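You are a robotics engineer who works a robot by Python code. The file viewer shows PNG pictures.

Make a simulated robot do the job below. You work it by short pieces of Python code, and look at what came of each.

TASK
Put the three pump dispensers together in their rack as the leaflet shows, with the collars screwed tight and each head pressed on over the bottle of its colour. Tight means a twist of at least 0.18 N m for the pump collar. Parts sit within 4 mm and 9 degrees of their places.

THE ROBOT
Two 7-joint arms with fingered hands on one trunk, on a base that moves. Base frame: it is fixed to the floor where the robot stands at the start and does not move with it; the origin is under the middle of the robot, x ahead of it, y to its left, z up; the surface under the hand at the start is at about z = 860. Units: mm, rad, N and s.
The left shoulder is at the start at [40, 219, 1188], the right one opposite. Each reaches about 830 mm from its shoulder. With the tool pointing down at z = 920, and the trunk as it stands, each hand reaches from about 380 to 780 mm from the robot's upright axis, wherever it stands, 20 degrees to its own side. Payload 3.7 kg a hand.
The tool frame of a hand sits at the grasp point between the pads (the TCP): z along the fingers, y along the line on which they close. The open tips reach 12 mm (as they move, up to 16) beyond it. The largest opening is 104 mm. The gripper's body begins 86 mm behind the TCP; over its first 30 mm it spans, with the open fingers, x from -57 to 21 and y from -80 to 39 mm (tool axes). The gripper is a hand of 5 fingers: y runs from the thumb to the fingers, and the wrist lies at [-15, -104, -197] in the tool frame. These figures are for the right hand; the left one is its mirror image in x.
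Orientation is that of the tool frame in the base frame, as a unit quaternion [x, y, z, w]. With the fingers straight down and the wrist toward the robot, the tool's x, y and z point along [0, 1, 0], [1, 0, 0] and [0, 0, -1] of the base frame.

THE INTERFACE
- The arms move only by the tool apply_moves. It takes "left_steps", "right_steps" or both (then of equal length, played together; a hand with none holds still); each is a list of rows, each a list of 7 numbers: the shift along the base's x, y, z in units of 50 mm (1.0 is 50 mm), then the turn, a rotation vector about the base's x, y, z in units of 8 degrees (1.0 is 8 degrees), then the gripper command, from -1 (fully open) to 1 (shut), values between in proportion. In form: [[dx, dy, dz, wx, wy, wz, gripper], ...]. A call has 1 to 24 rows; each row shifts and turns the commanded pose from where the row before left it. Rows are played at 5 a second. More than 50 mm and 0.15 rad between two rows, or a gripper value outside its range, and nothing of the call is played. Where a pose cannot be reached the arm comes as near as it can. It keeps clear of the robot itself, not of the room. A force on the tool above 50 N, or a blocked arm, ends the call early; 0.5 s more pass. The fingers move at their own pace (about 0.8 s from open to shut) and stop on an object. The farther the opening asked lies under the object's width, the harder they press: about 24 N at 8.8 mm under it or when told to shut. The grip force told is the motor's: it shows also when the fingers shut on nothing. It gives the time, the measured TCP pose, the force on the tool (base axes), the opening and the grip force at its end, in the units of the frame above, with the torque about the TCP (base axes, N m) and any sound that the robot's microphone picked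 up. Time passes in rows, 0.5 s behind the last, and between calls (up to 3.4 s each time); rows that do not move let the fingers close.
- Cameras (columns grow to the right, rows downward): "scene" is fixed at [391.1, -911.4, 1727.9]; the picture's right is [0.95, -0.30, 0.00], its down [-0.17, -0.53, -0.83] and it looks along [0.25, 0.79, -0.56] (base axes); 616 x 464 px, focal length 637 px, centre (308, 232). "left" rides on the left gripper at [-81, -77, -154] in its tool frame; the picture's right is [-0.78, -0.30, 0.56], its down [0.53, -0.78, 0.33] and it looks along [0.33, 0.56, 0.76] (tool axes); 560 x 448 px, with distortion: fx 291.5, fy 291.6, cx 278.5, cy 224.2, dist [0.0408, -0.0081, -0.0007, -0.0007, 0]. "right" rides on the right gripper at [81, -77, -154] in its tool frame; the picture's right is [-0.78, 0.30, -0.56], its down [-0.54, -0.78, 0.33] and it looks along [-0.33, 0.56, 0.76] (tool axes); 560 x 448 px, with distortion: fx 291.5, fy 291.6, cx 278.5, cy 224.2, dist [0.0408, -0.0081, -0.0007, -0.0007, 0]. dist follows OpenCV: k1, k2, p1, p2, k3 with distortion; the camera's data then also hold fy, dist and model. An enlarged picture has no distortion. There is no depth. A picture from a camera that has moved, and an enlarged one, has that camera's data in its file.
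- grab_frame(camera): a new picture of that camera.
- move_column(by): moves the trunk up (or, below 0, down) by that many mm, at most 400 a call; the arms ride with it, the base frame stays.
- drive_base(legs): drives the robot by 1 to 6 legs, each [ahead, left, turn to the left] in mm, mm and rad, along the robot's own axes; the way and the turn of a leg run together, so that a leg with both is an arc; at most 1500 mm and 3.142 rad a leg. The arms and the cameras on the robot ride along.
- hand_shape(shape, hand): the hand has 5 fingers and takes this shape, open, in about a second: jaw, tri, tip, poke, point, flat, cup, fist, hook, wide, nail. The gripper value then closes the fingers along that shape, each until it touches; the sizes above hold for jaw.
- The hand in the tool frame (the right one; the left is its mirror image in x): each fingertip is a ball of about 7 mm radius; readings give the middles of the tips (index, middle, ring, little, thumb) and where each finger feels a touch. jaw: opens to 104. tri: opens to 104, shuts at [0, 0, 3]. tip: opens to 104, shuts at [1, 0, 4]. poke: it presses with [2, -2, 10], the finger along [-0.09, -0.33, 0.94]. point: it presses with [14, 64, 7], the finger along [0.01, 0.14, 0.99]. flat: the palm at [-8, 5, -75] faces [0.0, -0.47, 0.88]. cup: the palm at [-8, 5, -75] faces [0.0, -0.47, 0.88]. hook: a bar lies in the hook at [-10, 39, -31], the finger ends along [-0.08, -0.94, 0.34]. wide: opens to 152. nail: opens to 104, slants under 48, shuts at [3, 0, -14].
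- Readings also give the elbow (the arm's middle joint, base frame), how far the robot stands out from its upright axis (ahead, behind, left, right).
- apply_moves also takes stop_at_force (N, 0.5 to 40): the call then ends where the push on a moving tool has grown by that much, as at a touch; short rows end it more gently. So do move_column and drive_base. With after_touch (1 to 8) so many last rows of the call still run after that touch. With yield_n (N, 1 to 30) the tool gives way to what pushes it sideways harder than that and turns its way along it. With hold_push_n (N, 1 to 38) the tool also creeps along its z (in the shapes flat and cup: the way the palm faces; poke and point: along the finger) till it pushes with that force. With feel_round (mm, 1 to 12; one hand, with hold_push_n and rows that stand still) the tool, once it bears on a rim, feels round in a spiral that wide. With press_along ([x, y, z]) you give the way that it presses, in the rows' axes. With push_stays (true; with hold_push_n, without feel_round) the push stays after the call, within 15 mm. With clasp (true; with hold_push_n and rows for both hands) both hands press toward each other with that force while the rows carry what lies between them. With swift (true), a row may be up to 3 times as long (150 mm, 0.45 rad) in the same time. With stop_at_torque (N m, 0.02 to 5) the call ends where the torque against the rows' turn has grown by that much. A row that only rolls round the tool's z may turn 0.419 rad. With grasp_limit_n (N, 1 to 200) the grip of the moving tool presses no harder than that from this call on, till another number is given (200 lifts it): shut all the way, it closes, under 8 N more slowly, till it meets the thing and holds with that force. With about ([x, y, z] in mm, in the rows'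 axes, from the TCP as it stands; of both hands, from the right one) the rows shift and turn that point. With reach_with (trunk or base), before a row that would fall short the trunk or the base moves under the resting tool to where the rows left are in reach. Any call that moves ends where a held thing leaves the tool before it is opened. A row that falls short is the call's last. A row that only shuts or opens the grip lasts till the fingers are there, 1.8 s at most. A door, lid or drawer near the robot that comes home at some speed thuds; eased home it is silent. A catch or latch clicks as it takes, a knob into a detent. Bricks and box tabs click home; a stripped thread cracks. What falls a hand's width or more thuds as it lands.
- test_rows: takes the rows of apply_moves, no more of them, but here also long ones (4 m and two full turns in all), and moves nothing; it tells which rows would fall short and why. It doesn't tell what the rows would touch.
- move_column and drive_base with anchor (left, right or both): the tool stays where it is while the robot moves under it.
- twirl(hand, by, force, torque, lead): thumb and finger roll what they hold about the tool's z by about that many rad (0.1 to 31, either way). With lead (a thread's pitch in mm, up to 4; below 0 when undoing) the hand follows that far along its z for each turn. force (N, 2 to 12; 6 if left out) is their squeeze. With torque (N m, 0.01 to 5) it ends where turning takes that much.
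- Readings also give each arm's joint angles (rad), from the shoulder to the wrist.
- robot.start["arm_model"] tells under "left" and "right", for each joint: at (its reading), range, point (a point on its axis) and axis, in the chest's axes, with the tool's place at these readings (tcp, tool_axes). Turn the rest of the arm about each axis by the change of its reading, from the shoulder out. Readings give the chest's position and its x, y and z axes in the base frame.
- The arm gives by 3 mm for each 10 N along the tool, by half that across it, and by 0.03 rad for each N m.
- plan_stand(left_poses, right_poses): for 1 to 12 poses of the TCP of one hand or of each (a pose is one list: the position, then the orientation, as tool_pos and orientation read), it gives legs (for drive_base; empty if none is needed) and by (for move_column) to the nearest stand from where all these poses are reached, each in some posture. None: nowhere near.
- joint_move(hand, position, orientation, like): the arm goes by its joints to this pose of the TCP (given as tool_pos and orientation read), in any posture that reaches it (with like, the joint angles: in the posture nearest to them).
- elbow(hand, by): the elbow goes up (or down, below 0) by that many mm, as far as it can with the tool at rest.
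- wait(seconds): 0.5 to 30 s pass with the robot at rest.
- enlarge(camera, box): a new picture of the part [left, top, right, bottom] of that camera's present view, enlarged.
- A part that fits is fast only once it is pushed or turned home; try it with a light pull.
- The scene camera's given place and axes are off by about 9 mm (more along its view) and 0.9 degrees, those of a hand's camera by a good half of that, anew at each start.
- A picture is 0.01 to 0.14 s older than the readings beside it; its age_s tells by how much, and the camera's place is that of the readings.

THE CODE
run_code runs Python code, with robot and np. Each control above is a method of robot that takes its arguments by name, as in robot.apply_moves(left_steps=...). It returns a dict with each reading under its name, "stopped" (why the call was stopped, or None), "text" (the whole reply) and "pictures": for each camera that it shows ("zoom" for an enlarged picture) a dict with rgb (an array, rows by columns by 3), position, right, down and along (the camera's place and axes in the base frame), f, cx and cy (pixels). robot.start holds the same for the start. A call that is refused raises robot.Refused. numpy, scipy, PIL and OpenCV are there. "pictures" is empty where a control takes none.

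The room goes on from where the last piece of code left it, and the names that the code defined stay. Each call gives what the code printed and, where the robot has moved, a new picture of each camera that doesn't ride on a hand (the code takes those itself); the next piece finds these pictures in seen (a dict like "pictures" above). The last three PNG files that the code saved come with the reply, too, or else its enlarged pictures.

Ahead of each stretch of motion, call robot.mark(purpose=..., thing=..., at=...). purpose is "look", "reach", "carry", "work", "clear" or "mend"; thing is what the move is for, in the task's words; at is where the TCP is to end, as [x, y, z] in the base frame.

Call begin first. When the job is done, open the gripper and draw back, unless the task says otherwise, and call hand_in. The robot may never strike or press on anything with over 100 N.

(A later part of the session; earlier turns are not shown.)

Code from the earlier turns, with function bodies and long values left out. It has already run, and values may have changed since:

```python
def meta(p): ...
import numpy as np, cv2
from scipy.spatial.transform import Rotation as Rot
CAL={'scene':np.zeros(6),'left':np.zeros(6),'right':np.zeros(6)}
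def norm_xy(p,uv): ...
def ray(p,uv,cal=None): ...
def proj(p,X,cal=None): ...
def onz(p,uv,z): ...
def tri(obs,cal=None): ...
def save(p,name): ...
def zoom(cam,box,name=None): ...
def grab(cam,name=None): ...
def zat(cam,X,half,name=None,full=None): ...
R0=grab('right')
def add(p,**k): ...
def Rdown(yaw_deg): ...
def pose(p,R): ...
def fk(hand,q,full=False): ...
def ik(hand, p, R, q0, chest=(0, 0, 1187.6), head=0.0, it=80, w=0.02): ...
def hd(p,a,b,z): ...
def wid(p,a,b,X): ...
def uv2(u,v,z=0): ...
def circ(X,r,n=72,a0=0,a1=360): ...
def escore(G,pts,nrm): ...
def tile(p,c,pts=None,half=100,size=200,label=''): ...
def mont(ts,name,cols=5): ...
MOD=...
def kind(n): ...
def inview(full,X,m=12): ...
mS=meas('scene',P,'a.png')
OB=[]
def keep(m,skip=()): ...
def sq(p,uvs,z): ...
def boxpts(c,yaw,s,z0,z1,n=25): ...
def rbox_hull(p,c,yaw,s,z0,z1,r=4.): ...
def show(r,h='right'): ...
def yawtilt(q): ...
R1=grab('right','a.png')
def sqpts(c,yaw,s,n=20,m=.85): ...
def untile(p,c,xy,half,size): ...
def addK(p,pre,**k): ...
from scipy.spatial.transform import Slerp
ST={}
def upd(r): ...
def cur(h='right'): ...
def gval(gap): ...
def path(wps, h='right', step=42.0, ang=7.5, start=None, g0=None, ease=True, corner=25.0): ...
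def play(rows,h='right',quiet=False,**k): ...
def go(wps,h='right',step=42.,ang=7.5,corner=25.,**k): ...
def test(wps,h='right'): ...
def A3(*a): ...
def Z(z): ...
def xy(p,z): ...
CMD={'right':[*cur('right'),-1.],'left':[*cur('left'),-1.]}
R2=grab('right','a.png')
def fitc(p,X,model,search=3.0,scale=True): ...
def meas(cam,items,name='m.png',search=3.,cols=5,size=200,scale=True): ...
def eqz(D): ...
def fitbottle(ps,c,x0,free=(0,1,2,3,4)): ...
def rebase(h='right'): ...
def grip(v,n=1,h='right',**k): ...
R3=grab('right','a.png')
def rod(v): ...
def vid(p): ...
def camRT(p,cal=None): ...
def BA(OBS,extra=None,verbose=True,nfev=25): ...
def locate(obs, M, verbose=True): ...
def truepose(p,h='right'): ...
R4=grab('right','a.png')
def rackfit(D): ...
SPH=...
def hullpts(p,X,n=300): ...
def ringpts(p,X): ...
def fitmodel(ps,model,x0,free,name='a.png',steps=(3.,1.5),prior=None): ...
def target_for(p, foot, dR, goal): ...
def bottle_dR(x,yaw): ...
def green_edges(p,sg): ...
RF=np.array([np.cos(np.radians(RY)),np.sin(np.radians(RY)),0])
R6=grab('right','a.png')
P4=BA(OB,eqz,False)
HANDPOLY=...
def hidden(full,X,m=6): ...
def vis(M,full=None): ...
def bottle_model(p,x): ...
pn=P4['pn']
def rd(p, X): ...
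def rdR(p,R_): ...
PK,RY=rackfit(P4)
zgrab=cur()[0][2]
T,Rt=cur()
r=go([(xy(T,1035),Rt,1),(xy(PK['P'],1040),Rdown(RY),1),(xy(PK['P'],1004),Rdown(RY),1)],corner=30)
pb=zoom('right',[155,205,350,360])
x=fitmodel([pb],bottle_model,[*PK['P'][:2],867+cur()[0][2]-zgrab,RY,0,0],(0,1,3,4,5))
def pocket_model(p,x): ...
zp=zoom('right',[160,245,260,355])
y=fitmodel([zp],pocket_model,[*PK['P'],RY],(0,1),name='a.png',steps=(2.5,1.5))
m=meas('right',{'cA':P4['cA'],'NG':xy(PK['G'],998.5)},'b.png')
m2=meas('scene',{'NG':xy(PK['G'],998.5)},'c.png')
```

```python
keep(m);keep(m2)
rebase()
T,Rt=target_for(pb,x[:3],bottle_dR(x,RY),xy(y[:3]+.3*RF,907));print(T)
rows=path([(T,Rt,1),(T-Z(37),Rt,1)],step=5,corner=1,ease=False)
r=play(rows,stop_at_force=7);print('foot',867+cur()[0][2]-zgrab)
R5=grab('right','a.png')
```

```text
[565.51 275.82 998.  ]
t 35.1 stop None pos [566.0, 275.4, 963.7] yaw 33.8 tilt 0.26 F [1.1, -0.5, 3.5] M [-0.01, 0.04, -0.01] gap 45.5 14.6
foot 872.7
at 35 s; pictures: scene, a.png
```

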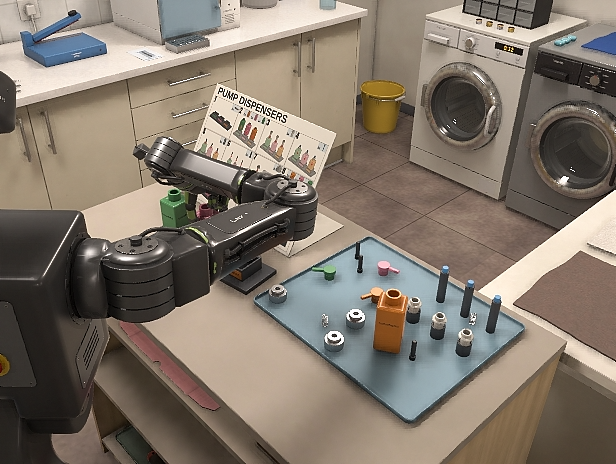

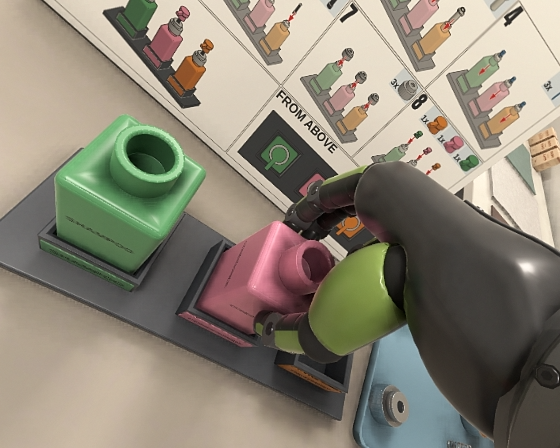

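```python
m=meas('right',{'cA':P4['cA'],'NG':xy(PK['G'],999.4)},'b.png');keep(m)
rebase();T,Rt=cur();on=P4['on']
for yw in (56.5,-33.5):
    wps=[(xy(T,1035),Rt,gval(76)),(A3(700,80,1055),Rdown((33+yw)/2),gval(76)),(xy(on,1022),Rdown(yw),gval(76))]
    test(wps+[(xy(on,957),Rdown(yw),0)])
    ch=ST['r']['chest position'];print(ik('right',xy(on,957),Rdown(yw),ST['r']['right_joint angles'],ch,1.241))
```

```text
right hand would fall short: row 10, 11 (row 10: joint 7 at its end (1 is at the shoulder); short by 25.0 mm and 0.017 rad; another posture of the arm reaches the last pose; with reach_with the robot looks for a place from which the rows are in reach)
right fingertips at the last pose, as now bent (base frame): [[847.0, -82.0, 951.0], [861.0, -92.0, 951.0], [857.0, -129.0, 1020.0], [867.0, -137.0, 1026.0], [821.0, -138.0, 953.0]]
(array([ 1.43,  2.12, -1.63,  1.87, -1.56,  0.73, -2.98]), np.float64(6.182446989571318), np.float64(9.153023548112492), np.float64(0.020000000000000018), array([ 618.07, -435.35, 1209.97]))
every row is in reach
right fingertips at the last pose, as now bent (base frame): [[868.0, -120.0, 951.0], [859.0, -134.0, 951.0], [821.0, -130.0, 1020.0], [814.0, -139.0, 1026.0], [812.0, -94.0, 953.0]]
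(array([ 0.45,  1.88, -0.83,  1.96, -2.01,  1.47, -0.99]), np.float64(2.898457019905882e-13), np.float64(1.9211976750727585e-14), np.float64(0.5382898339270501), array([ 681.29, -327.94, 1272.22]))
at 35 s; pictures: scene, b.png
```

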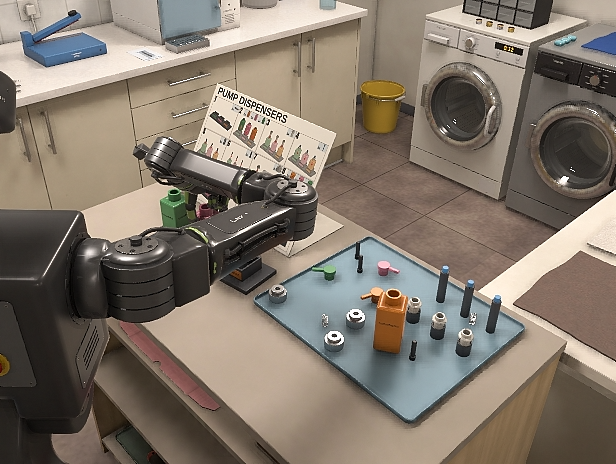

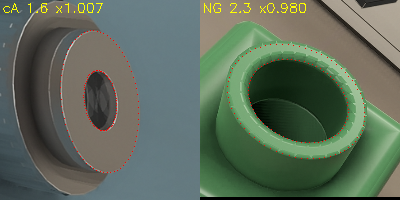

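```python
robot.mark(purpose='clear',thing='pink bottle',at=list(xy(T,1035)))
r=grip(gval(74))
robot.mark(purpose='reach',thing='orange bottle',at=list(xy(on,956)))
r=go([(xy(T,1035),Rt,gval(76)),(A3(700,80,1055),Rdown(0),gval(76)),(xy(on,1022),Rdown(-33.5),gval(76))],corner=30);print(r['right_joint angles'])
R8=grab('right')
M=dict(P4);M['b2']=onz(*mS['b2'],P4['b1'][2])
for n in('gn','pn'):M.pop(n)
m=meas('right',vis(M,R8),'b.png',search=3);save(R8,'c.png')
pb=zoom('right',[150,220,300,350])
x=fitmodel([pb],bottle_model,[on[0],on[1],on[2]-124,-33.5,0,0],(0,1,3));print(x,on)
```

```text
t 37.5 stop None pos [565.8, 275.3, 963.6] yaw 33.8 tilt 0.34 F [-0.2, -0.2, -0.3] M [0.01, 0.02, -0.03] gap 74.8 0.0
t 41.5 stop None pos [837.4, -112.7, 1022.4] yaw -33.4 tilt 0.26 F [-0.8, 0.0, -0.3] M [-0.03, -0.03, 0.0] gap 76.5 0.1
[1.456, 1.799, -1.356, 1.976, -2.117, 1.899, -1.26]
[ 837.74 -112.04  867.06  -33.47    0.      0.  ] [ 838.42 -111.61  991.06]
at 42 s; pictures: scene, b.png, c.png, a.png
```

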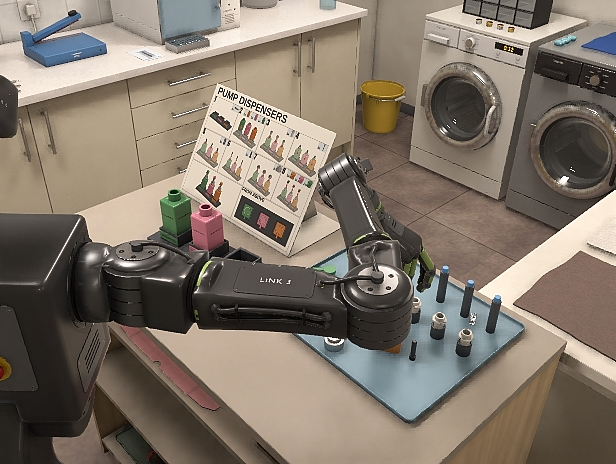

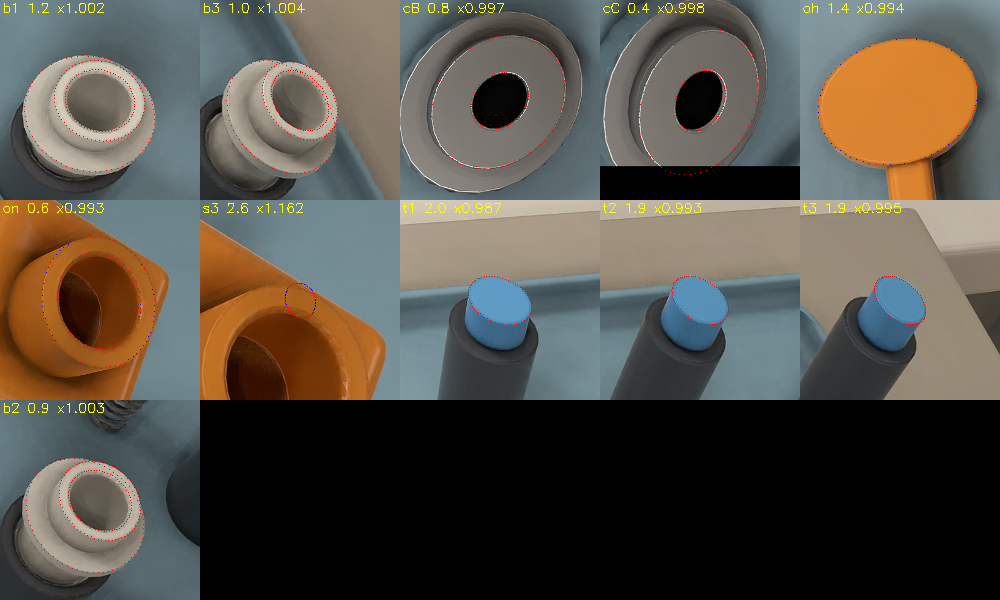

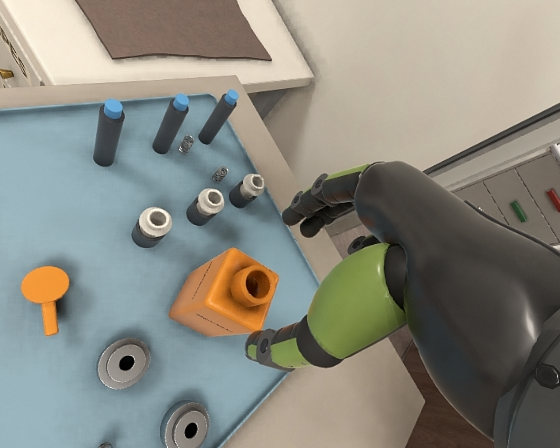

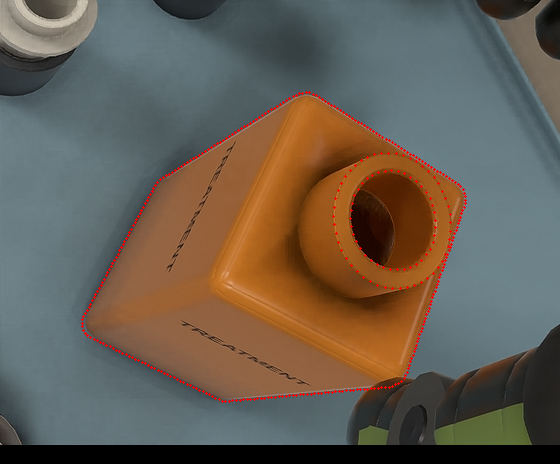

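```python
keep(m,['s3'])
spz=zoom('right',[160,120,250,195])
m2=meas('scene',{'NP':xy(PK['P'],999.4)},'c.png');keep(m2)
P4=BA(OB,eqz,False);print(CAL['right'][:3],np.degrees(CAL['right'][3:]),CAL[vid(R8)],P4['on'],P4['NG']);PK,RY=rackfit(P4)
rebase();T=rd(pb,xy(P4['on'],956));Rt=rdR(pb,Rdown(-33.5))
r=go([(T+Z(40),Rt,gval(74)),(T,Rt,gval(68))],step=22,corner=10)
r=grip(1,1,grasp_limit_n=14);print(r['right_touch']);zgrab=cur()[0][2]
assert 42<r['right_finger_gap']<52
robot.mark(purpose='carry',thing='orange bottle',at=list(xy(PK['O'],963)))
rebase();T,Rt=cur()
r=go([(xy(T,1035),Rt,1),(xy(PK['O'],1040),Rdown(RY),1),(xy(PK['O'],1004),Rdown(RY),1)],corner=30)
R7=grab('right');pb=zoom('right',[155,205,350,360])
x=fitmodel([pb],bottle_model,[*PK['O'][:2],867+cur()[0][2]-zgrab,RY,0,0],(0,1,3,4,5));print(x)
zp=zoom('right',[160,245,260,355])
y=fitmodel([zp],pocket_model,[*PK['O'],RY],(0,1),name='b.png',steps=(2.5,1.5));print(y,PK['O'])
m=meas('right',{'NG':P4['NG'],'NP':xy(PK['P'],999.4),'cA':P4['cA']},'c.png')
```

```text
[-1.72  0.72 -5.04] [-0.   -0.32 -0.21] [ 0.06  0.19  0.85  0.   -0.    0.  ] [ 838.02 -111.93  990.86] [508.97 358.3  999.14]
rack [565.31 274.45  33.46  63.05  99.81] 0.35464930305062126
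t 42.9 stop None pos [838.3, -110.4, 951.8] yaw -33.3 tilt 0.36 F [-0.3, 0.0, -0.2] M [-0.01, 0.03, 0.01] gap 68.6 0.1
t 44.2 stop None pos [839.3, -110.8, 952.5] yaw -33.4 tilt 0.16 F [-0.1, 1.0, 0.1] M [0.01, -0.02, -0.02] gap 48.1 13.6
[[9.2, 24.0, 3.6], [-8.5, 24.4, 4.4], None, None, [-1.2, -28.2, 2.9]]
t 47.9 stop None pos [620.6, 191.5, 1004.8] yaw 33.4 tilt 0.36 F [-0.9, 1.0, -0.8] M [-0.02, 0.0, 0.03] gap 45.1 13.9
[620.71 190.53 919.3   32.8    1.25  -0.33]
[621.42 190.55 905.69  33.46] [620.33 191.17 905.69]
at 48 s; pictures: scene, a.png, b.png, c.png
```

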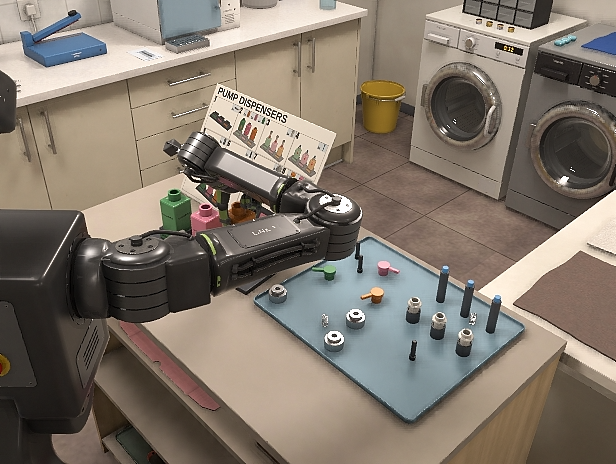

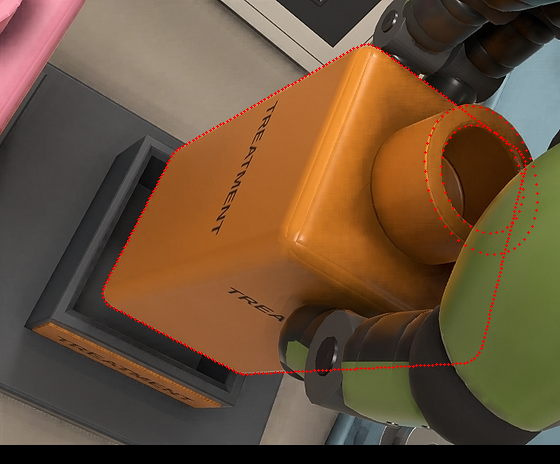

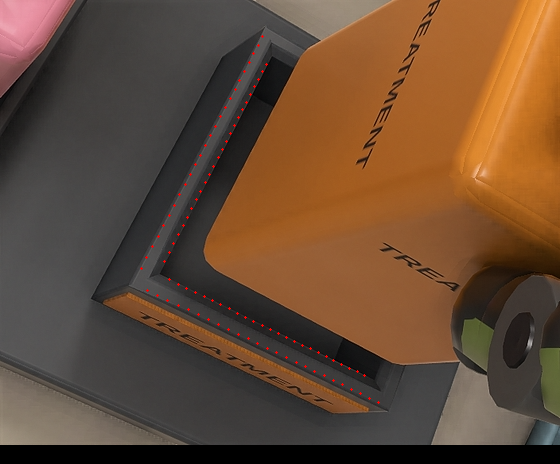

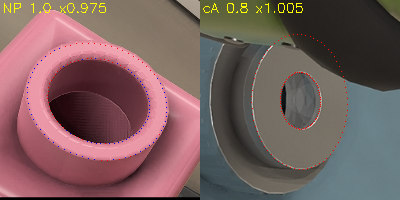

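```python
keep(m)
x1=fitmodel([pb],bottle_model,[620.7,190,919.3,33,0,0],(0,1,2,3),name='a.png');print(x1)
x2=fitmodel([pb],bottle_model,x1,(0,1,2,3,4,5),name='b.png');print(x2)
```

```text
[621.48 190.11 916.82  32.3    0.     0.  ]
[621.54 190.33 916.16  32.75   1.16   0.94]
at 48 s; pictures: a.png, b.png
```

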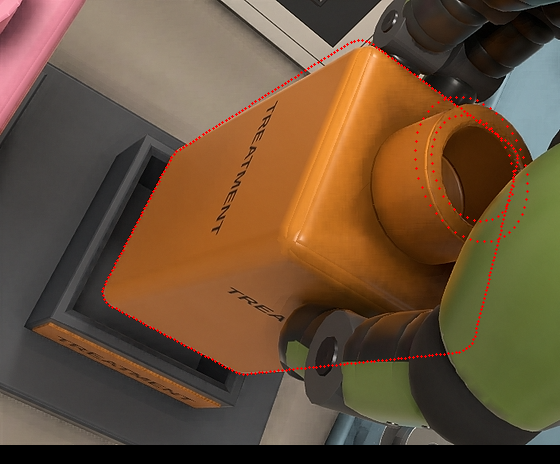

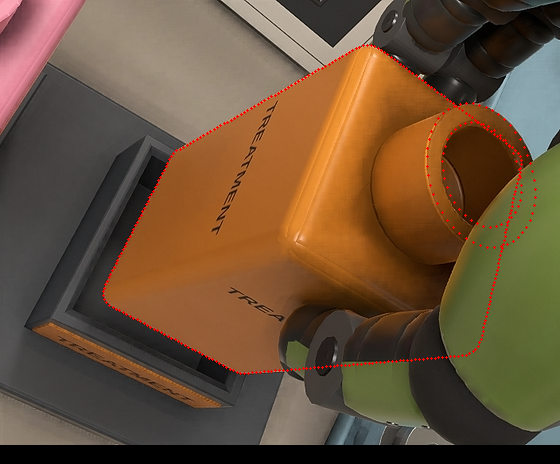

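```python
x=(x+x2)/2;rebase()
T,Rt=target_for(pb,x[:3],bottle_dR(x,RY),xy(y[:3]+.2*RF,909));print(T)
rows=path([(T,Rt,1),(T-Z(39),Rt,1)],step=5,corner=1,ease=False)
r=play(rows,stop_at_force=7);print('foot',867+cur()[0][2]-zgrab)
R5=grab('right','a.png')
m=meas('scene',{n:P4[n] for n in('b1','b2','b3','oh','s3')},'b.png')
zoom('scene',[440,290,500,345],'c.png')
```

```text
[620.57 193.55 996.02]
t 50.4 stop None pos [620.7, 194.1, 960.5] yaw 34.5 tilt 0.83 F [-0.3, 0.3, 5.0] M [0.0, 0.03, 0.04] gap 45.4 13.9
foot 875.0
at 50 s; pictures: scene, a.png, b.png, c.png
```

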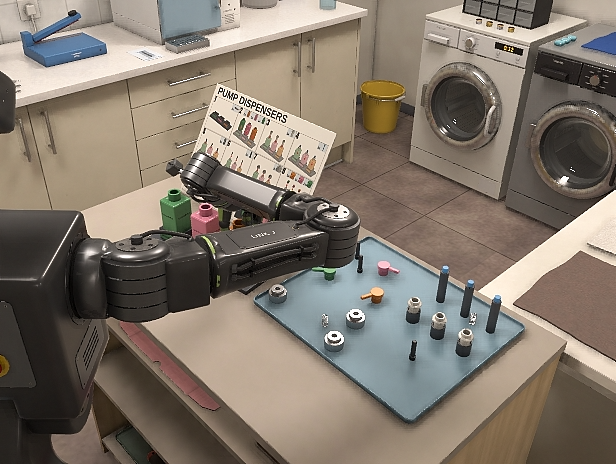

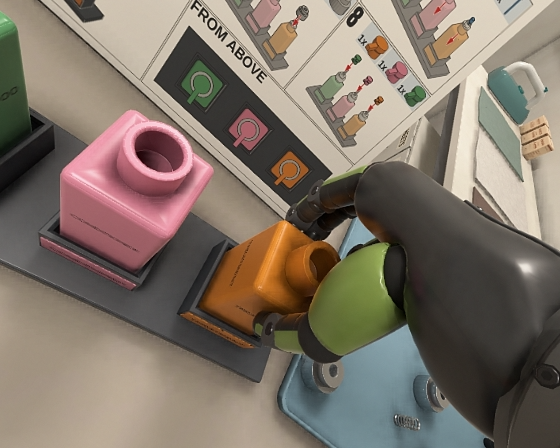

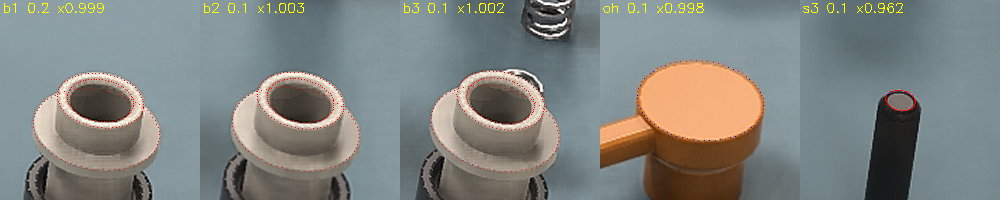

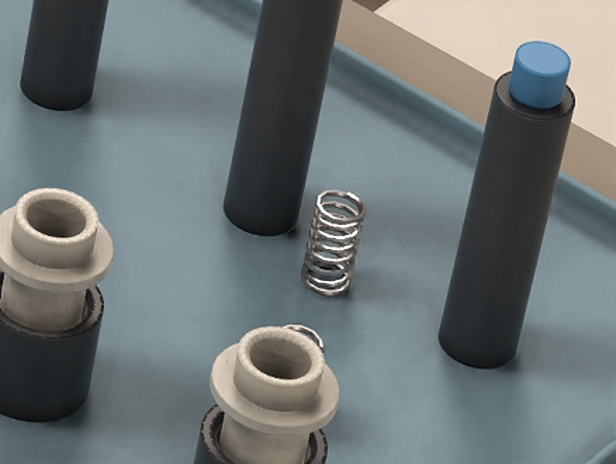

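```python
m=meas('right',{'NP':xy(PK['P'],999.3),'cA':P4['cA'],'cC':P4['cC']},'c.png');keep(m,['cA','cC'])
for n in('b1','b2','b3'):print(n,P4[n])
rebase();T,Rt=cur();b=P4['b1']
wps=[(xy(T,1035),Rt,gval(74)),(A3(800,40,1030),Rdown(15),gval(55)),(xy(b,942),Rdown(2),gval(46))]
robot.mark(purpose='clear',thing='orange bottle',at=list(xy(T,1035)))
r=grip(gval(72))
robot.mark(purpose='reach',thing='pump body',at=list(xy(b,912)))
r=go(wps,corner=30);print(r['right_joint angles'],r['right_fingertips'])
R9=grab('right','a.png')
M={n:X for n,X in P4.items() if n not in('gn','pn','on')}
m=meas('right',vis(M,R9),'b.png',search=3)
m2=meas('scene',{'NO':xy(PK['O'],999.3),'NP':xy(PK['P'],999.3),'NG':xy(PK['G'],999.3)},'c.png')
```

```text
b1 [914.35 -62.7  918.43]
b2 [ 939.6  -119.35  918.44]
b3 [ 964.88 -175.99  918.43]
t 52.5 stop None pos [621.2, 194.3, 960.6] yaw 34.3 tilt 1.06 F [0.5, 0.8, 0.6] M [-0.02, 0.0, -0.02] gap 72.8 0.1
t 56.3 stop None pos [916.3, -63.9, 938.0] yaw 1.8 tilt 0.58 F [-0.1, -0.3, 0.4] M [0.01, -0.01, -0.01] gap 45.6 0.1
[1.178, 1.759, -1.415, 1.702, -2.176, 1.14, -1.765] [[9.0, 29.6, 4.1], [-9.1, 29.9, 4.2], [-25.5, -7.4, -54.3], [-37.5, -8.5, -60.4], [0.2, -30.5, 2.1]]
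at 56 s; pictures: scene, a.png, b.png, c.png
```

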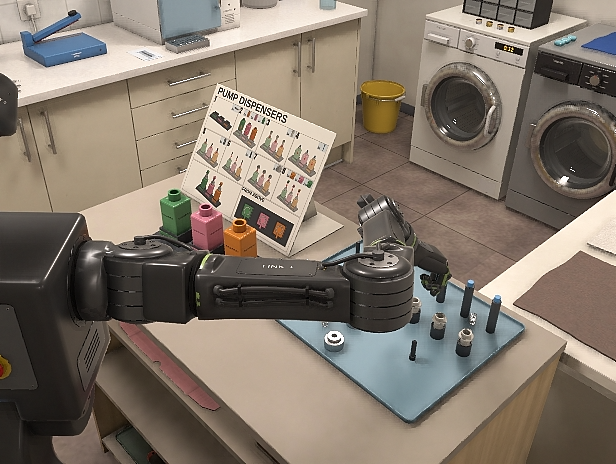

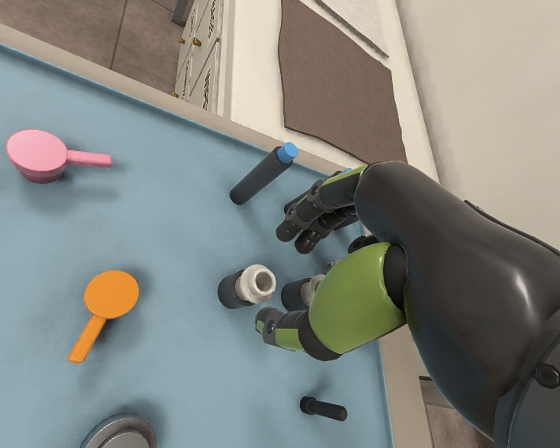

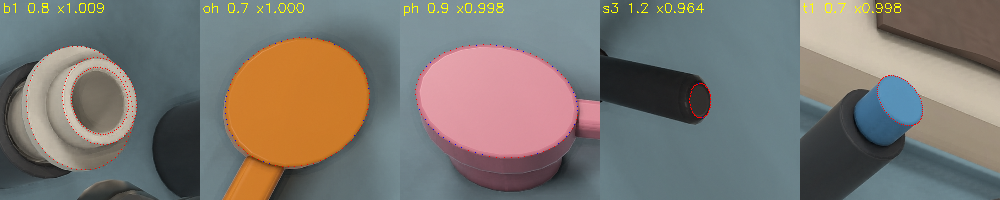

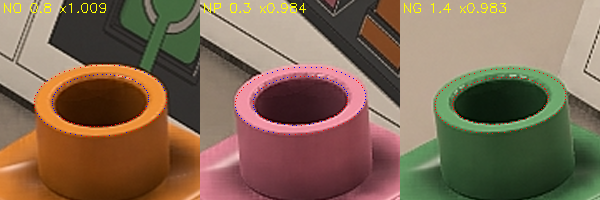

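```python
keep(m);keep(m2)
P4=BA(OB,eqz,False);print(CAL['right'][:3],np.degrees(CAL['right'][3:]),CAL[vid(R9)],P4['b1'],P4['NG'],P4['NP'])
def tips_world(p):
    T,R_=truepose(p);return T+R_.apply(np.array(ST['r']['right_fingertips']))
def draw_ball(im,p,X,r=7,col=(255,0,0)):
    for q in hullpts(p,X+SPH*r,60)[0]: cv2.circle(im,(int(round(q[0])),int(round(q[1]))),1,col,-1)
ims=[]
W=tips_world(R9)
for cam,X,half in (('right',W[0]*.5+W[1]*.5,40),('right',W[4],40),('scene',W[0]*.5+W[1]*.5,25)):
    p=zat(cam,X,half);im=np.clip((p['rgb']/255.)**.6*255,0,255).astype(np.uint8).copy()
    for w in W[[0,1,4]]:draw_ball(im,p,w)
    ims.append(im)
for im,n in zip(ims,'abc'):save(im,n+'.png')
```

```text
[-1.74  0.81 -5.14] [ 0.02 -0.32 -0.2 ] [-0.15  0.44 -0.35  0.   -0.    0.  ] [914.36 -62.83 918.5 ] [508.91 358.23 999.26] [564.94 273.7  999.71]
at 56 s; pictures: a.png, b.png, c.png
```

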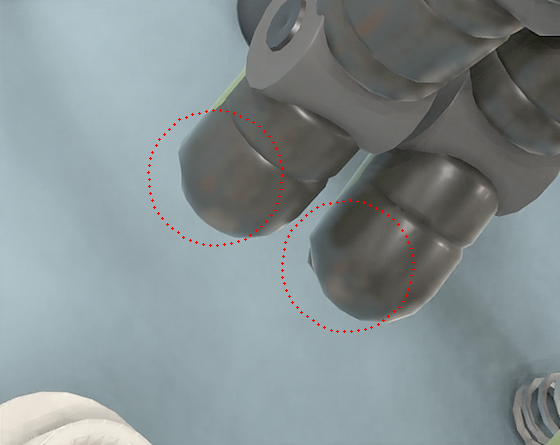

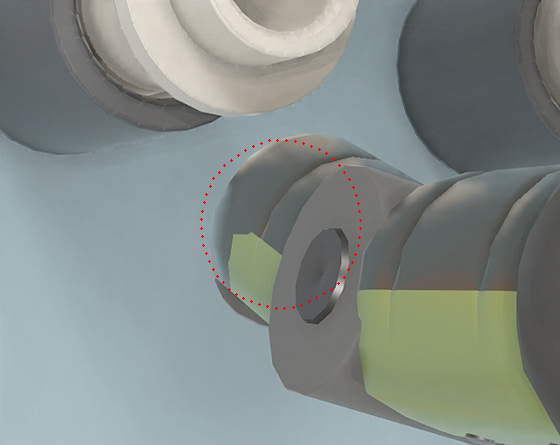

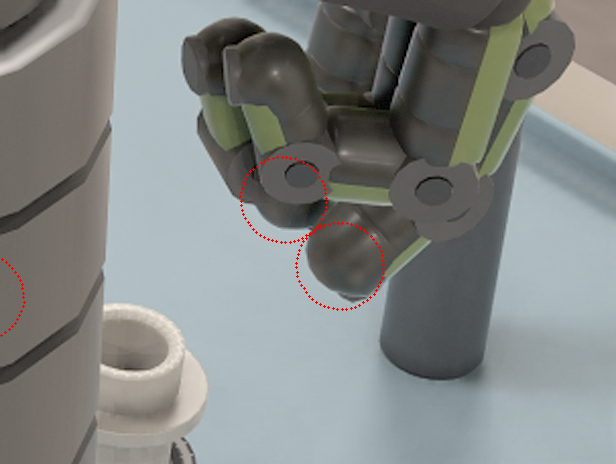

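```python
TOFF=A3(-0.7,0.4,-2.0)
def tcp_for(p,X,R_,off=(0,0,0)):
    # readings-frame TCP that puts the tool-frame point off (as the fingers really stand) at map point X
    return rd(p,np.array(X)-R_.apply(TOFF+np.array(off,float)))
b=P4['b1'];rebase();Rt=rdR(R9,Rdown(2));T=tcp_for(R9,b-Z(10),Rt,(0,0.3,3.1));print(T)
r=go([(T+Z(12),Rt,gval(44)),(T,Rt,gval(40))],step=12,corner=4)
R10=grab('right','a.png')
M={n:X for n,X in P4.items() if n in('oh','ph','s3','t1','b1')}
m=meas('right',{n:X for n,X in M.items()},'b.png',search=3)
locate(m,M)
T_,R_=truepose(R10);print('body top in finger frame',R_.inv().apply(b-T_)-TOFF)
zat('right',b-Z(10),45,'c.png')
```

```text
[913.79 -62.59 909.95]
t 57.6 stop None pos [911.1, -61.3, 909.5] yaw 1.8 tilt 0.16 F [-0.4, -0.6, 0.5] M [0.0, -0.01, -0.02] gap 40.5 0.0
view corr [0.03 0.15 0.54] [0.   0.01 0.  ] res {'b1': 0.07, 'oh': 0.02, 'ph': 0.04, 's3': 0.05, 't1': 0.03}
body top in finger frame [-1.08  2.81 -6.45]
at 58 s; pictures: scene, a.png, b.png, c.png
```

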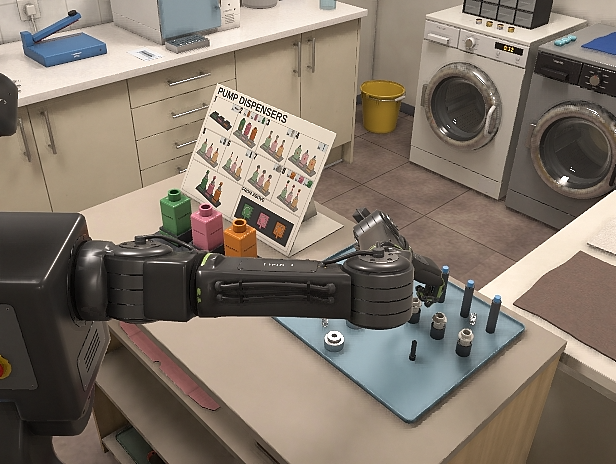

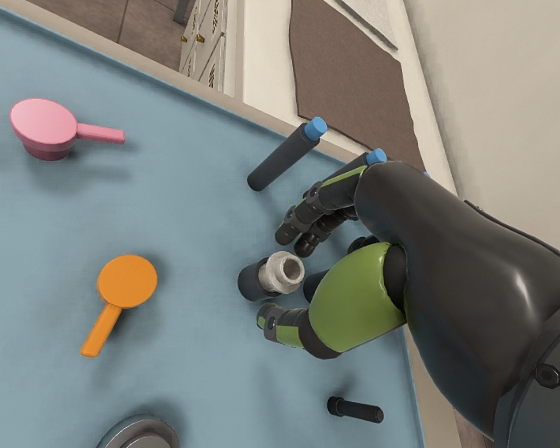

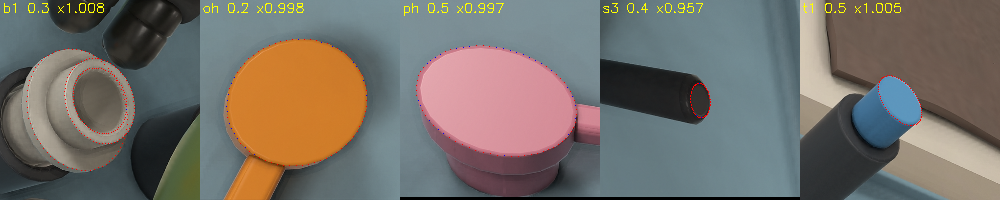

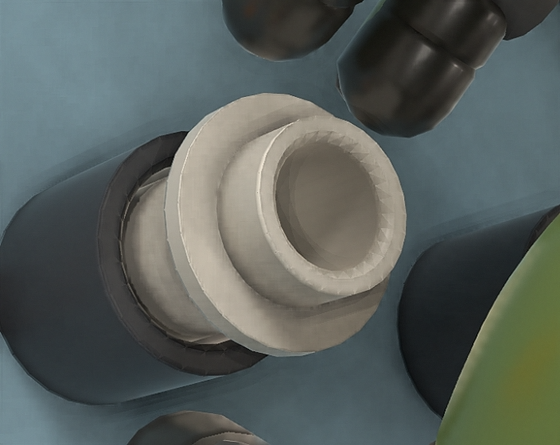

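```python
def camtool(p):
    A=np.array([p['right'],p['down'],p['along']]).T;u,s,vt=np.linalg.svd(A);return u@vt,np.array(p['position'])
Ac,tc=camtool(R0);Rr=Rot.from_quat(robot.start['right_orientation']).as_matrix()
print(Rr.T@Ac,Rr.T@(tc-robot.start['right_tool_pos']))
Bc=np.array([[-0.78,0.30,-0.56],[-0.54,-0.78,0.33],[-0.33,0.56,0.76]]).T
for nm,p,rd_ in (('R0',R0,robot.start['right_tool_pos']),('R1',R1,(517.7,273.5,1128.0)),('R2',R2,(972.6,27.1,1028.8)),('R3',R3,(979.6,26.4,954.8)),('R4',R4,(514.3,358.0,1013.6)),('R6',R6,(710.8,22.6,1020.4)),('R8',R8,(837.4,-112.7,1022.4)),('R7',R7,(620.6,191.5,1004.8)),('R9',R9,(916.3,-63.9,938.0)),('R10',R10,(911.1,-61.3,909.5))):
    A,t=camtool(p);print(nm,A.T@(np.array(rd_)-t))
p=grab('right');A,t=camtool(p);print(A.T@(cur()[0]-t),p['position'],R10['position'])
print(robot.grab_frame(camera='right').keys())
```

```text
[[-0.78 -0.54 -0.33]
 [ 0.3  -0.78  0.56]
 [-0.56  0.33  0.76]] [  79.4   -78.04 -154.68]
R0 [ -1.46  33.59 187.59]
R1 [  0.47  33.22 187.66]
R2 [ -1.31  34.61 186.91]
R3 [  0.84  33.44 188.28]
R4 [ -0.31  34.39 187.44]
R6 [  0.48  34.22 187.34]
R8 [  0.92  34.49 186.57]
R7 [ -0.44  33.58 186.65]
R9 [ -0.84  33.84 187.47]
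R10 [ -0.77  33.63 186.28]
[ -0.77  33.63 186.28] [ 831.1   16.1 1062.6] [ 831.1   16.1 1062.6]
dict_keys(['stopped', 'text', 'taken', 'pictures'])
at 58 s; pictures: none, as the robot has not moved
```

```python
Bs=[Rot.from_matrix(Rr.T@Ac),Rot.from_matrix(cur()[1].as_matrix().T@camtool(R10)[0]),Rot.from_matrix(Rot.from_quat([0.161,0.987,-0.001,0]).as_matrix().T@camtool(R1)[0]),Rot.from_matrix(Rot.from_quat([0.444,0.896,-0.002,0]).as_matrix().T@camtool(R2)[0]),Rot.from_matrix(Rot.from_quat([0.451,0.893,0.002,0.001]).as_matrix().T@camtool(R3)[0]),Rot.from_matrix(Bc)]
BC=Rot.concatenate(Bs).mean();print([np.degrees((b_*BC.inv()).as_rotvec()) for b_ in Bs]);BC=BC.as_matrix();print(BC,BC.T@A3(-81,77,154))
TC=A3(-0.15,34.0,187.1)
def truepose(p,h='right'):
    A,t=camtool(p);T=t+A@TC;d=CAL.get(vid(p),np.zeros(6))
    return T+d[:3],Rot.from_rotvec(d[3:])*Rot.from_matrix(A@BC.T)
p=grab('right');print(truepose(p)[0],yawtilt(truepose(p)[1].as_quat()),ST['r']['right_fingertips'])
W=tips_world(p);ims=[]
for cam,X,half in (('right',W[0]*.5+W[1]*.5,40),('right',W[4],40),('scene',W[0]*.5+W[1]*.5,25)):
    p=zat(cam,X,half);im=np.clip((p['rgb']/255.)**.6*255,0,255).astype(np.uint8).copy()
    for w in W[[0,1,4]]:draw_ball(im,p,w)
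    ims.append(im)
for im,n in zip(ims,'abc'):save(im,n+'.png')
```

```text
[array([-0.07,  0.03,  0.  ]), array([ 0.07, -0.11, -0.02]), array([-0.02,  0.07,  0.1 ]), array([0.05, 0.09, 0.08]), array([-0.05, -0.08, -0.  ]), array([ 0.02, -0.  , -0.17])]
[[-0.78 -0.54 -0.33]
 [ 0.3  -0.78  0.56]
 [-0.56  0.33  0.76]] [ -0.11  34.82 187.07]
[911.51 -62.1  909.65] (np.float64(1.802365966667339), np.float64(0.13520636484637488)) [[9.6, 28.0, 4.7], [-9.2, 27.2, 5.0], [-24.6, -5.8, -55.8], [-36.5, -7.8, -61.2], [0.8, -27.9, 2.8]]
at 58 s; pictures: a.png, b.png, c.png
```

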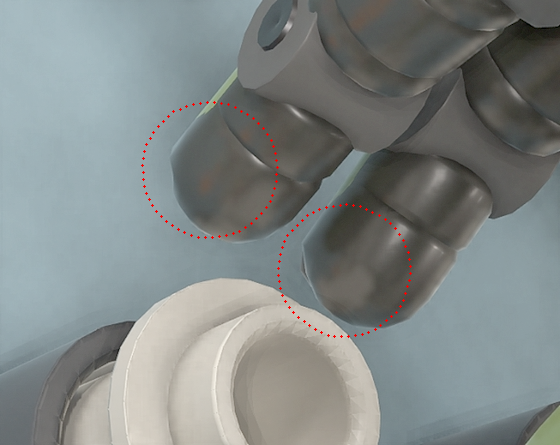

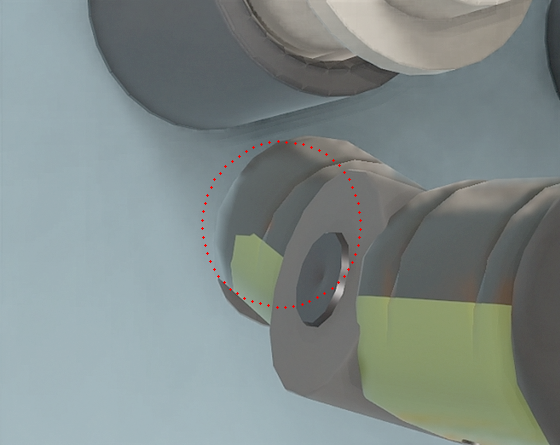

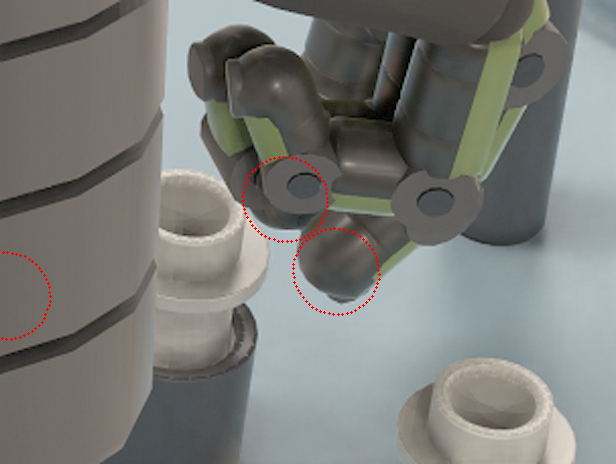

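```python
def rel(dp,g,dR=None): return list(np.array(dp,float)/50)+(list(np.degrees(dR.as_rotvec())/8) if dR is not None else [0,0,0])+[g]
r=play([rel((2.0,0,0),gval(36)),rel((0,0,0),1)],grasp_limit_n=6);print(r['right_touch'],r['right_fingertips'])
R10=grab('right','a.png');zat('right',b-Z(10),45,'c.png')
m=meas('right',M,'b.png',search=3);locate(m,{k:v for k,v in M.items() if k!='b1'})
print(onz(*m['b1'],b[2]),b,truepose(R10)[0])
```

```text
t 59.3 stop None pos [912.9, -62.7, 909.6] yaw 1.8 tilt 0.16 F [0.1, -0.2, 0.7] M [0.01, -0.02, -0.01] gap 17.7 4.9
[[5.9, 12.3, 4.6], [-5.3, 12.3, 4.3], None, None, [-0.4, -13.4, 2.7]] [[9.0, 16.4, 3.6], [-8.9, 16.2, 4.0], [-25.3, -7.0, -60.0], [-36.7, -8.0, -65.9], [-0.1, -19.1, 3.1]]
view corr [-0.18  0.06  0.14] [-0.01  0.02 -0.01] res {'oh': 0.02, 'ph': 0.01, 's3': 0.03, 't1': 0.02}
[913.12 -62.91 918.5 ] [914.36 -62.83 918.5 ] [913.41 -62.79 910.1 ]
at 59 s; pictures: scene, a.png, c.png, b.png
```

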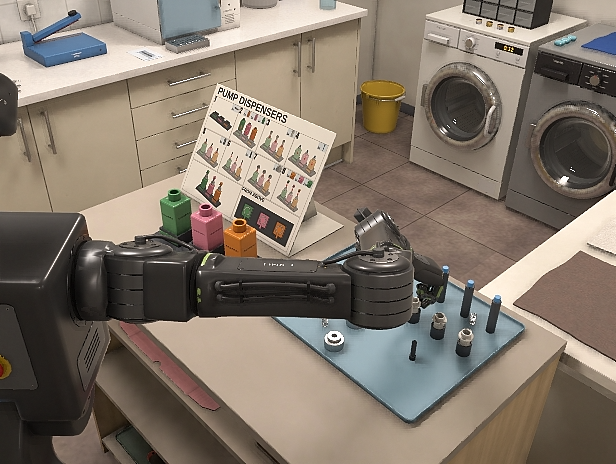

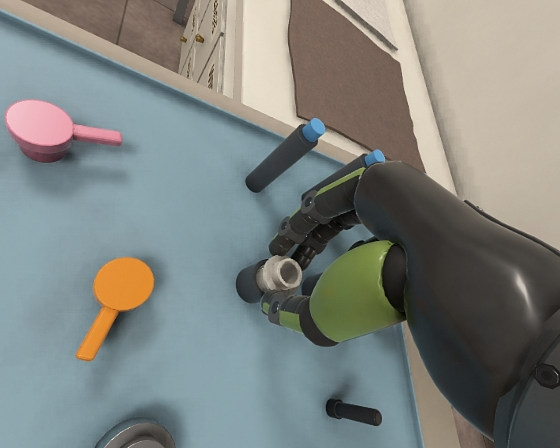

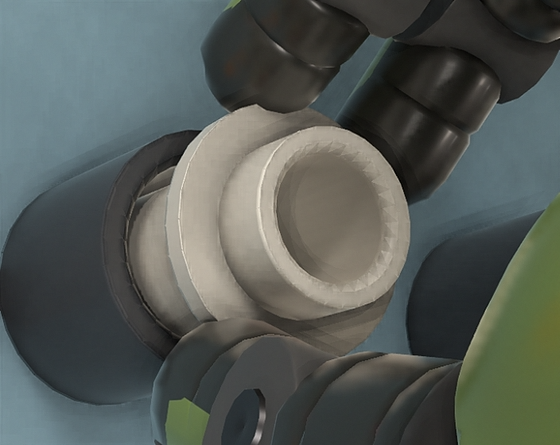

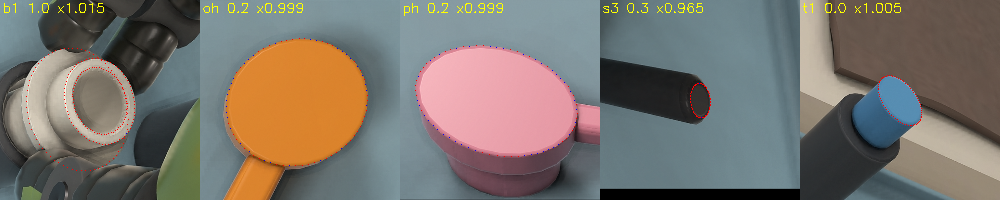

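```python
lib8=r'''
def path(wps,h='right',step=42.,ang=7.5,start=None,g0=None,ease=True,corner=25.,acc=16.,dec=9.):
    # wps: (pos,Rot,grip[,mm per row]); rounded corners, smooth speed
    p0,R0_=start or CMD[h][:2];g0=CMD[h][2] if g0 is None else g0
    Ps=np.array([p0]+[np.array(w[0],float) for w in wps]);Rs=Rot.concatenate([R0_]+[w[1] for w in wps]);Gs=[g0]+[w[2] for w in wps]
    d=np.array([max(np.linalg.norm(Ps[i+1]-Ps[i]),np.degrees((Rs[i+1]*Rs[i].inv()).magnitude())*42/ang if step<=45 else np.degrees((Rs[i+1]*Rs[i].inv()).magnitude())*step/ang,1e-2) for i in range(len(wps))])
    s=np.r_[0,np.cumsum(d)];L=s[-1];sl=Slerp(s,Rs)
    x=np.linspace(0,L,600);dx=x[1];seg=np.clip(np.searchsorted(s,x)-1,0,len(wps)-1)
    v=np.array([wps[i][3] if len(wps[i])>3 else step for i in seg],float)
    if ease:
        v[0]=min(v[0],5);v[-1]=min(v[-1],1.5)
        for i in range(1,600):v[i]=min(v[i],np.sqrt(v[i-1]**2+2*acc*dx))
        for i in range(598,-1,-1):v[i]=min(v[i],np.sqrt(v[i+1]**2+2*dec*dx))
    tt=np.r_[0,np.cumsum(dx/((v[1:]+v[:-1])/2))];N=max(1,int(np.ceil(tt[-1]-1e-6)))
    t=np.clip(np.interp(np.linspace(0,tt[-1],N+1),tt,x),0,L)
    def at(x):
        kk=min(corner,x/2,(L-x)/2);xs=x+np.linspace(-kk,kk,9);return np.array([np.interp(xs,s,Ps[:,j]).mean() for j in range(3)])
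    pp=np.array([at(x) for x in t]);rr=sl(t);gg=np.interp(t,s,Gs)
    return [list((pp[i+1]-pp[i])/50)+list(np.degrees((rr[i+1]*rr[i].inv()).as_rotvec())/8)+[float(gg[i+1])] for i in range(N)]
def sync(p,h='right'):
    # the hand's pose in the map, from the located picture p, is taken as the commanded pose
    CMD[h]=[*truepose(p),CMD[h][2]]
def fing(X,R_,off=(0,0,0)): return np.array(X,float)-R_.apply(TOFF+np.array(off,float))
'''
open('lib8.py','w').write(lib8);exec(lib8)
NK={'G':P4['NG'].copy(),'P':P4['NP'].copy(),'O':onz(*m2['NO'],999.5)};print(NK,PK)
sync(R10);T,Rt=CMD['right'][:2]
YW={'G':58,'P':52,'O':44}
wps=[(T+Z(35),Rt,1,14),(T+Z(85),Rt,1),(A3(700,110,1085),Rdown(32),1),(xy(NK['G'],1080),Rdown(YW['G']),1),(xy(NK['G'],1052),Rdown(YW['G']),1)]
test(wps)
robot.mark(purpose='carry',thing='pump body',at=list(xy(NK['G'],1003)))
r=go(wps,corner=25);print(r['right_touch'],r['right_joint angles'])
R11=grab('right','a.png');zr=zat('right',NK['G']+Z(28),48,'b.png');zs=zat('scene',NK['G']+Z(22),25,'c.png')
```

```text
{'G': array([508.91, 358.23, 999.26]), 'P': array([564.94, 273.7 , 999.71]), 'O': array([621.06, 191.19, 999.5 ])} {'O': array([620.33, 191.17, 905.69]), 'P': array([565.31, 274.45, 905.69]), 'G': array([510.28, 357.72, 905.69])}
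every row is in reach
right fingertips at the last pose, as now bent (base frame): [[510.0, 377.0, 1048.0], [525.0, 367.0, 1048.0], [526.0, 339.0, 1112.0], [535.0, 332.0, 1118.0], [499.0, 342.0, 1049.0]]
t 64.8 stop None pos [508.8, 357.5, 1051.6] yaw 57.7 tilt 0.36 F [1.1, -1.1, -0.2] M [-0.04, -0.01, -0.02] gap 19.1 6.4
[[6.0, 11.9, 3.3], [-5.7, 12.7, 4.7], None, None, [-0.3, -13.1, 3.7]] [1.517, 0.52, -1.299, 1.524, -2.239, 1.562, -1.986]
at 65 s; pictures: scene, a.png, b.png, c.png
```

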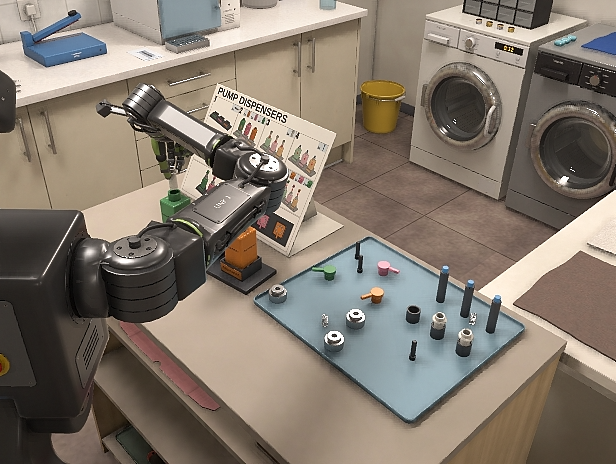

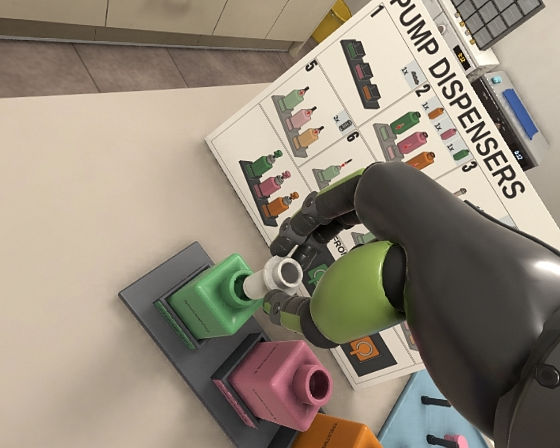

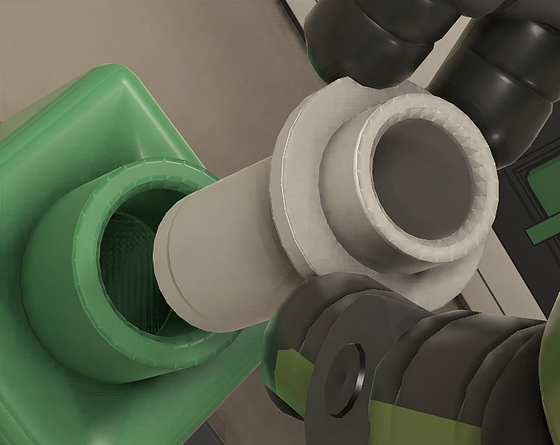

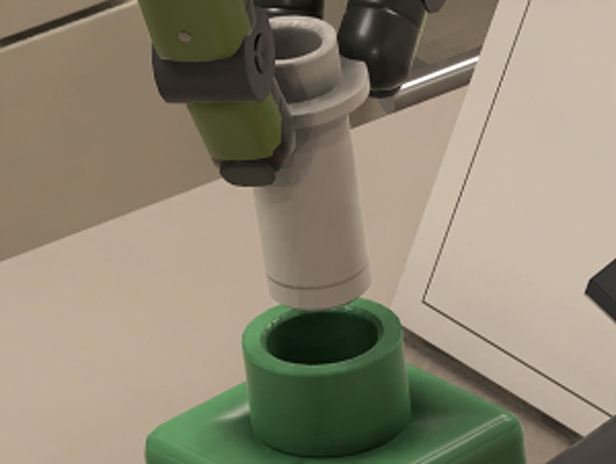

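```python
lib9=r'''
def frame(x): return Rot.from_rotvec(np.radians([x[3],x[4],0]))
def cyl_edges(p,o,Rm,r,z0,z1,arc=True,n=16,na=24,r1=None):
    A,t=camRT(p);c=Rm.inv().apply(t-o);az=np.arctan2(c[1],c[0]);h=np.arccos(r/np.hypot(c[0],c[1]));P_=[];N_=[]
    for sg in(-1,1):
        a=az+sg*h;X=np.c_[np.full(n,r*np.cos(a)),np.full(n,r*np.sin(a)),np.linspace(z0,z1,n)]
        u=proj(p,Rm.apply(X)+o);d=u[-1]-u[0];d/=np.linalg.norm(d);P_.append(u);N_.append(np.tile([d[1],-d[0]],(n,1)))
    if arc:
        a=az+np.linspace(-h,h,na);u=proj(p,Rm.apply(np.c_[r*np.cos(a),r*np.sin(a),np.full(na,z0)])+o);d=np.gradient(u,axis=0);d/=np.linalg.norm(d,axis=1)[:,None]
        P_.append(u);N_.append(np.c_[d[:,1],-d[:,0]])
    return np.vstack(P_),np.vstack(N_)
def cat(L): return np.vstack([a for a,b in L]),np.vstack([b for a,b in L])
def ring(p,o,Rm,r,z,n=40): return ringpts(p,Rm.apply(circ([0,0,z],r,n))+o)
def body_model(p,x):
    # x: foot xyz, tilt x, tilt y, length, barrel radius
    o=np.array(x[:3]);Rm=frame(x);L=x[5]
    return cat([cyl_edges(p,o,Rm,x[6],0.2,L-30),ring(p,o,Rm,9.4,L-.3),ring(p,o,Rm,7.25,L-.5),ring(p,o,Rm,13.8,L-8.2)])
def neck_model(p,x):
    o=np.array(x[:3]);Rm=Rot.identity()
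    return cat([ring(p,o,Rm,14.15,-.2,50),ring(p,o,Rm,10.3,-.7,40),cyl_edges(p,o,Rm,14.35,-15,-2,arc=False,n=10)])
def overlay(ps,models,name):
    ims=[]
    for p in ps:
        im=p['rgb'].copy()
        for (model,x),col in zip(models,[(255,0,0),(0,0,255),(255,255,0)]):
            for q in model(p,x)[0]: cv2.circle(im,(int(round(q[0])),int(round(q[1]))),1,col,-1)
        ims.append(cv2.copyMakeBorder(im,0,464-im.shape[0],0,0,0))
    save(np.hstack(ims),name)
'''
open('lib9.py','w').write(lib9);exec(lib9)
m=meas('right',{'NG':NK['G'],'NP':NK['P']},'b.png');locate(m,P4)
T,Rt=truepose(zr);print(T)
y=fitmodel([zr,zs],neck_model,NK['G'],(0,1,2),name=None);print('neck',y)
x=fitmodel([zr,zs],body_model,[T[0],T[1],T[2]+8.4-50,0,0,50,9.2],range(7),name=None,steps=(5,3,1.5));print('body',x)
overlay([zr,zs],[(body_model,x),(neck_model,y)],'a.png')
```

```text
view corr [ 0.05 -0.54  1.19] [-0.11 -0.06 -0.06] res {'NG': 0.21, 'NP': 0.26}
[ 507.44  356.99 1053.36]
neck [509.   358.01 999.93]
body [ 509.63  356.04 1011.2    -0.97   -1.33   50.38    9.39]
at 65 s; pictures: b.png, a.png
```

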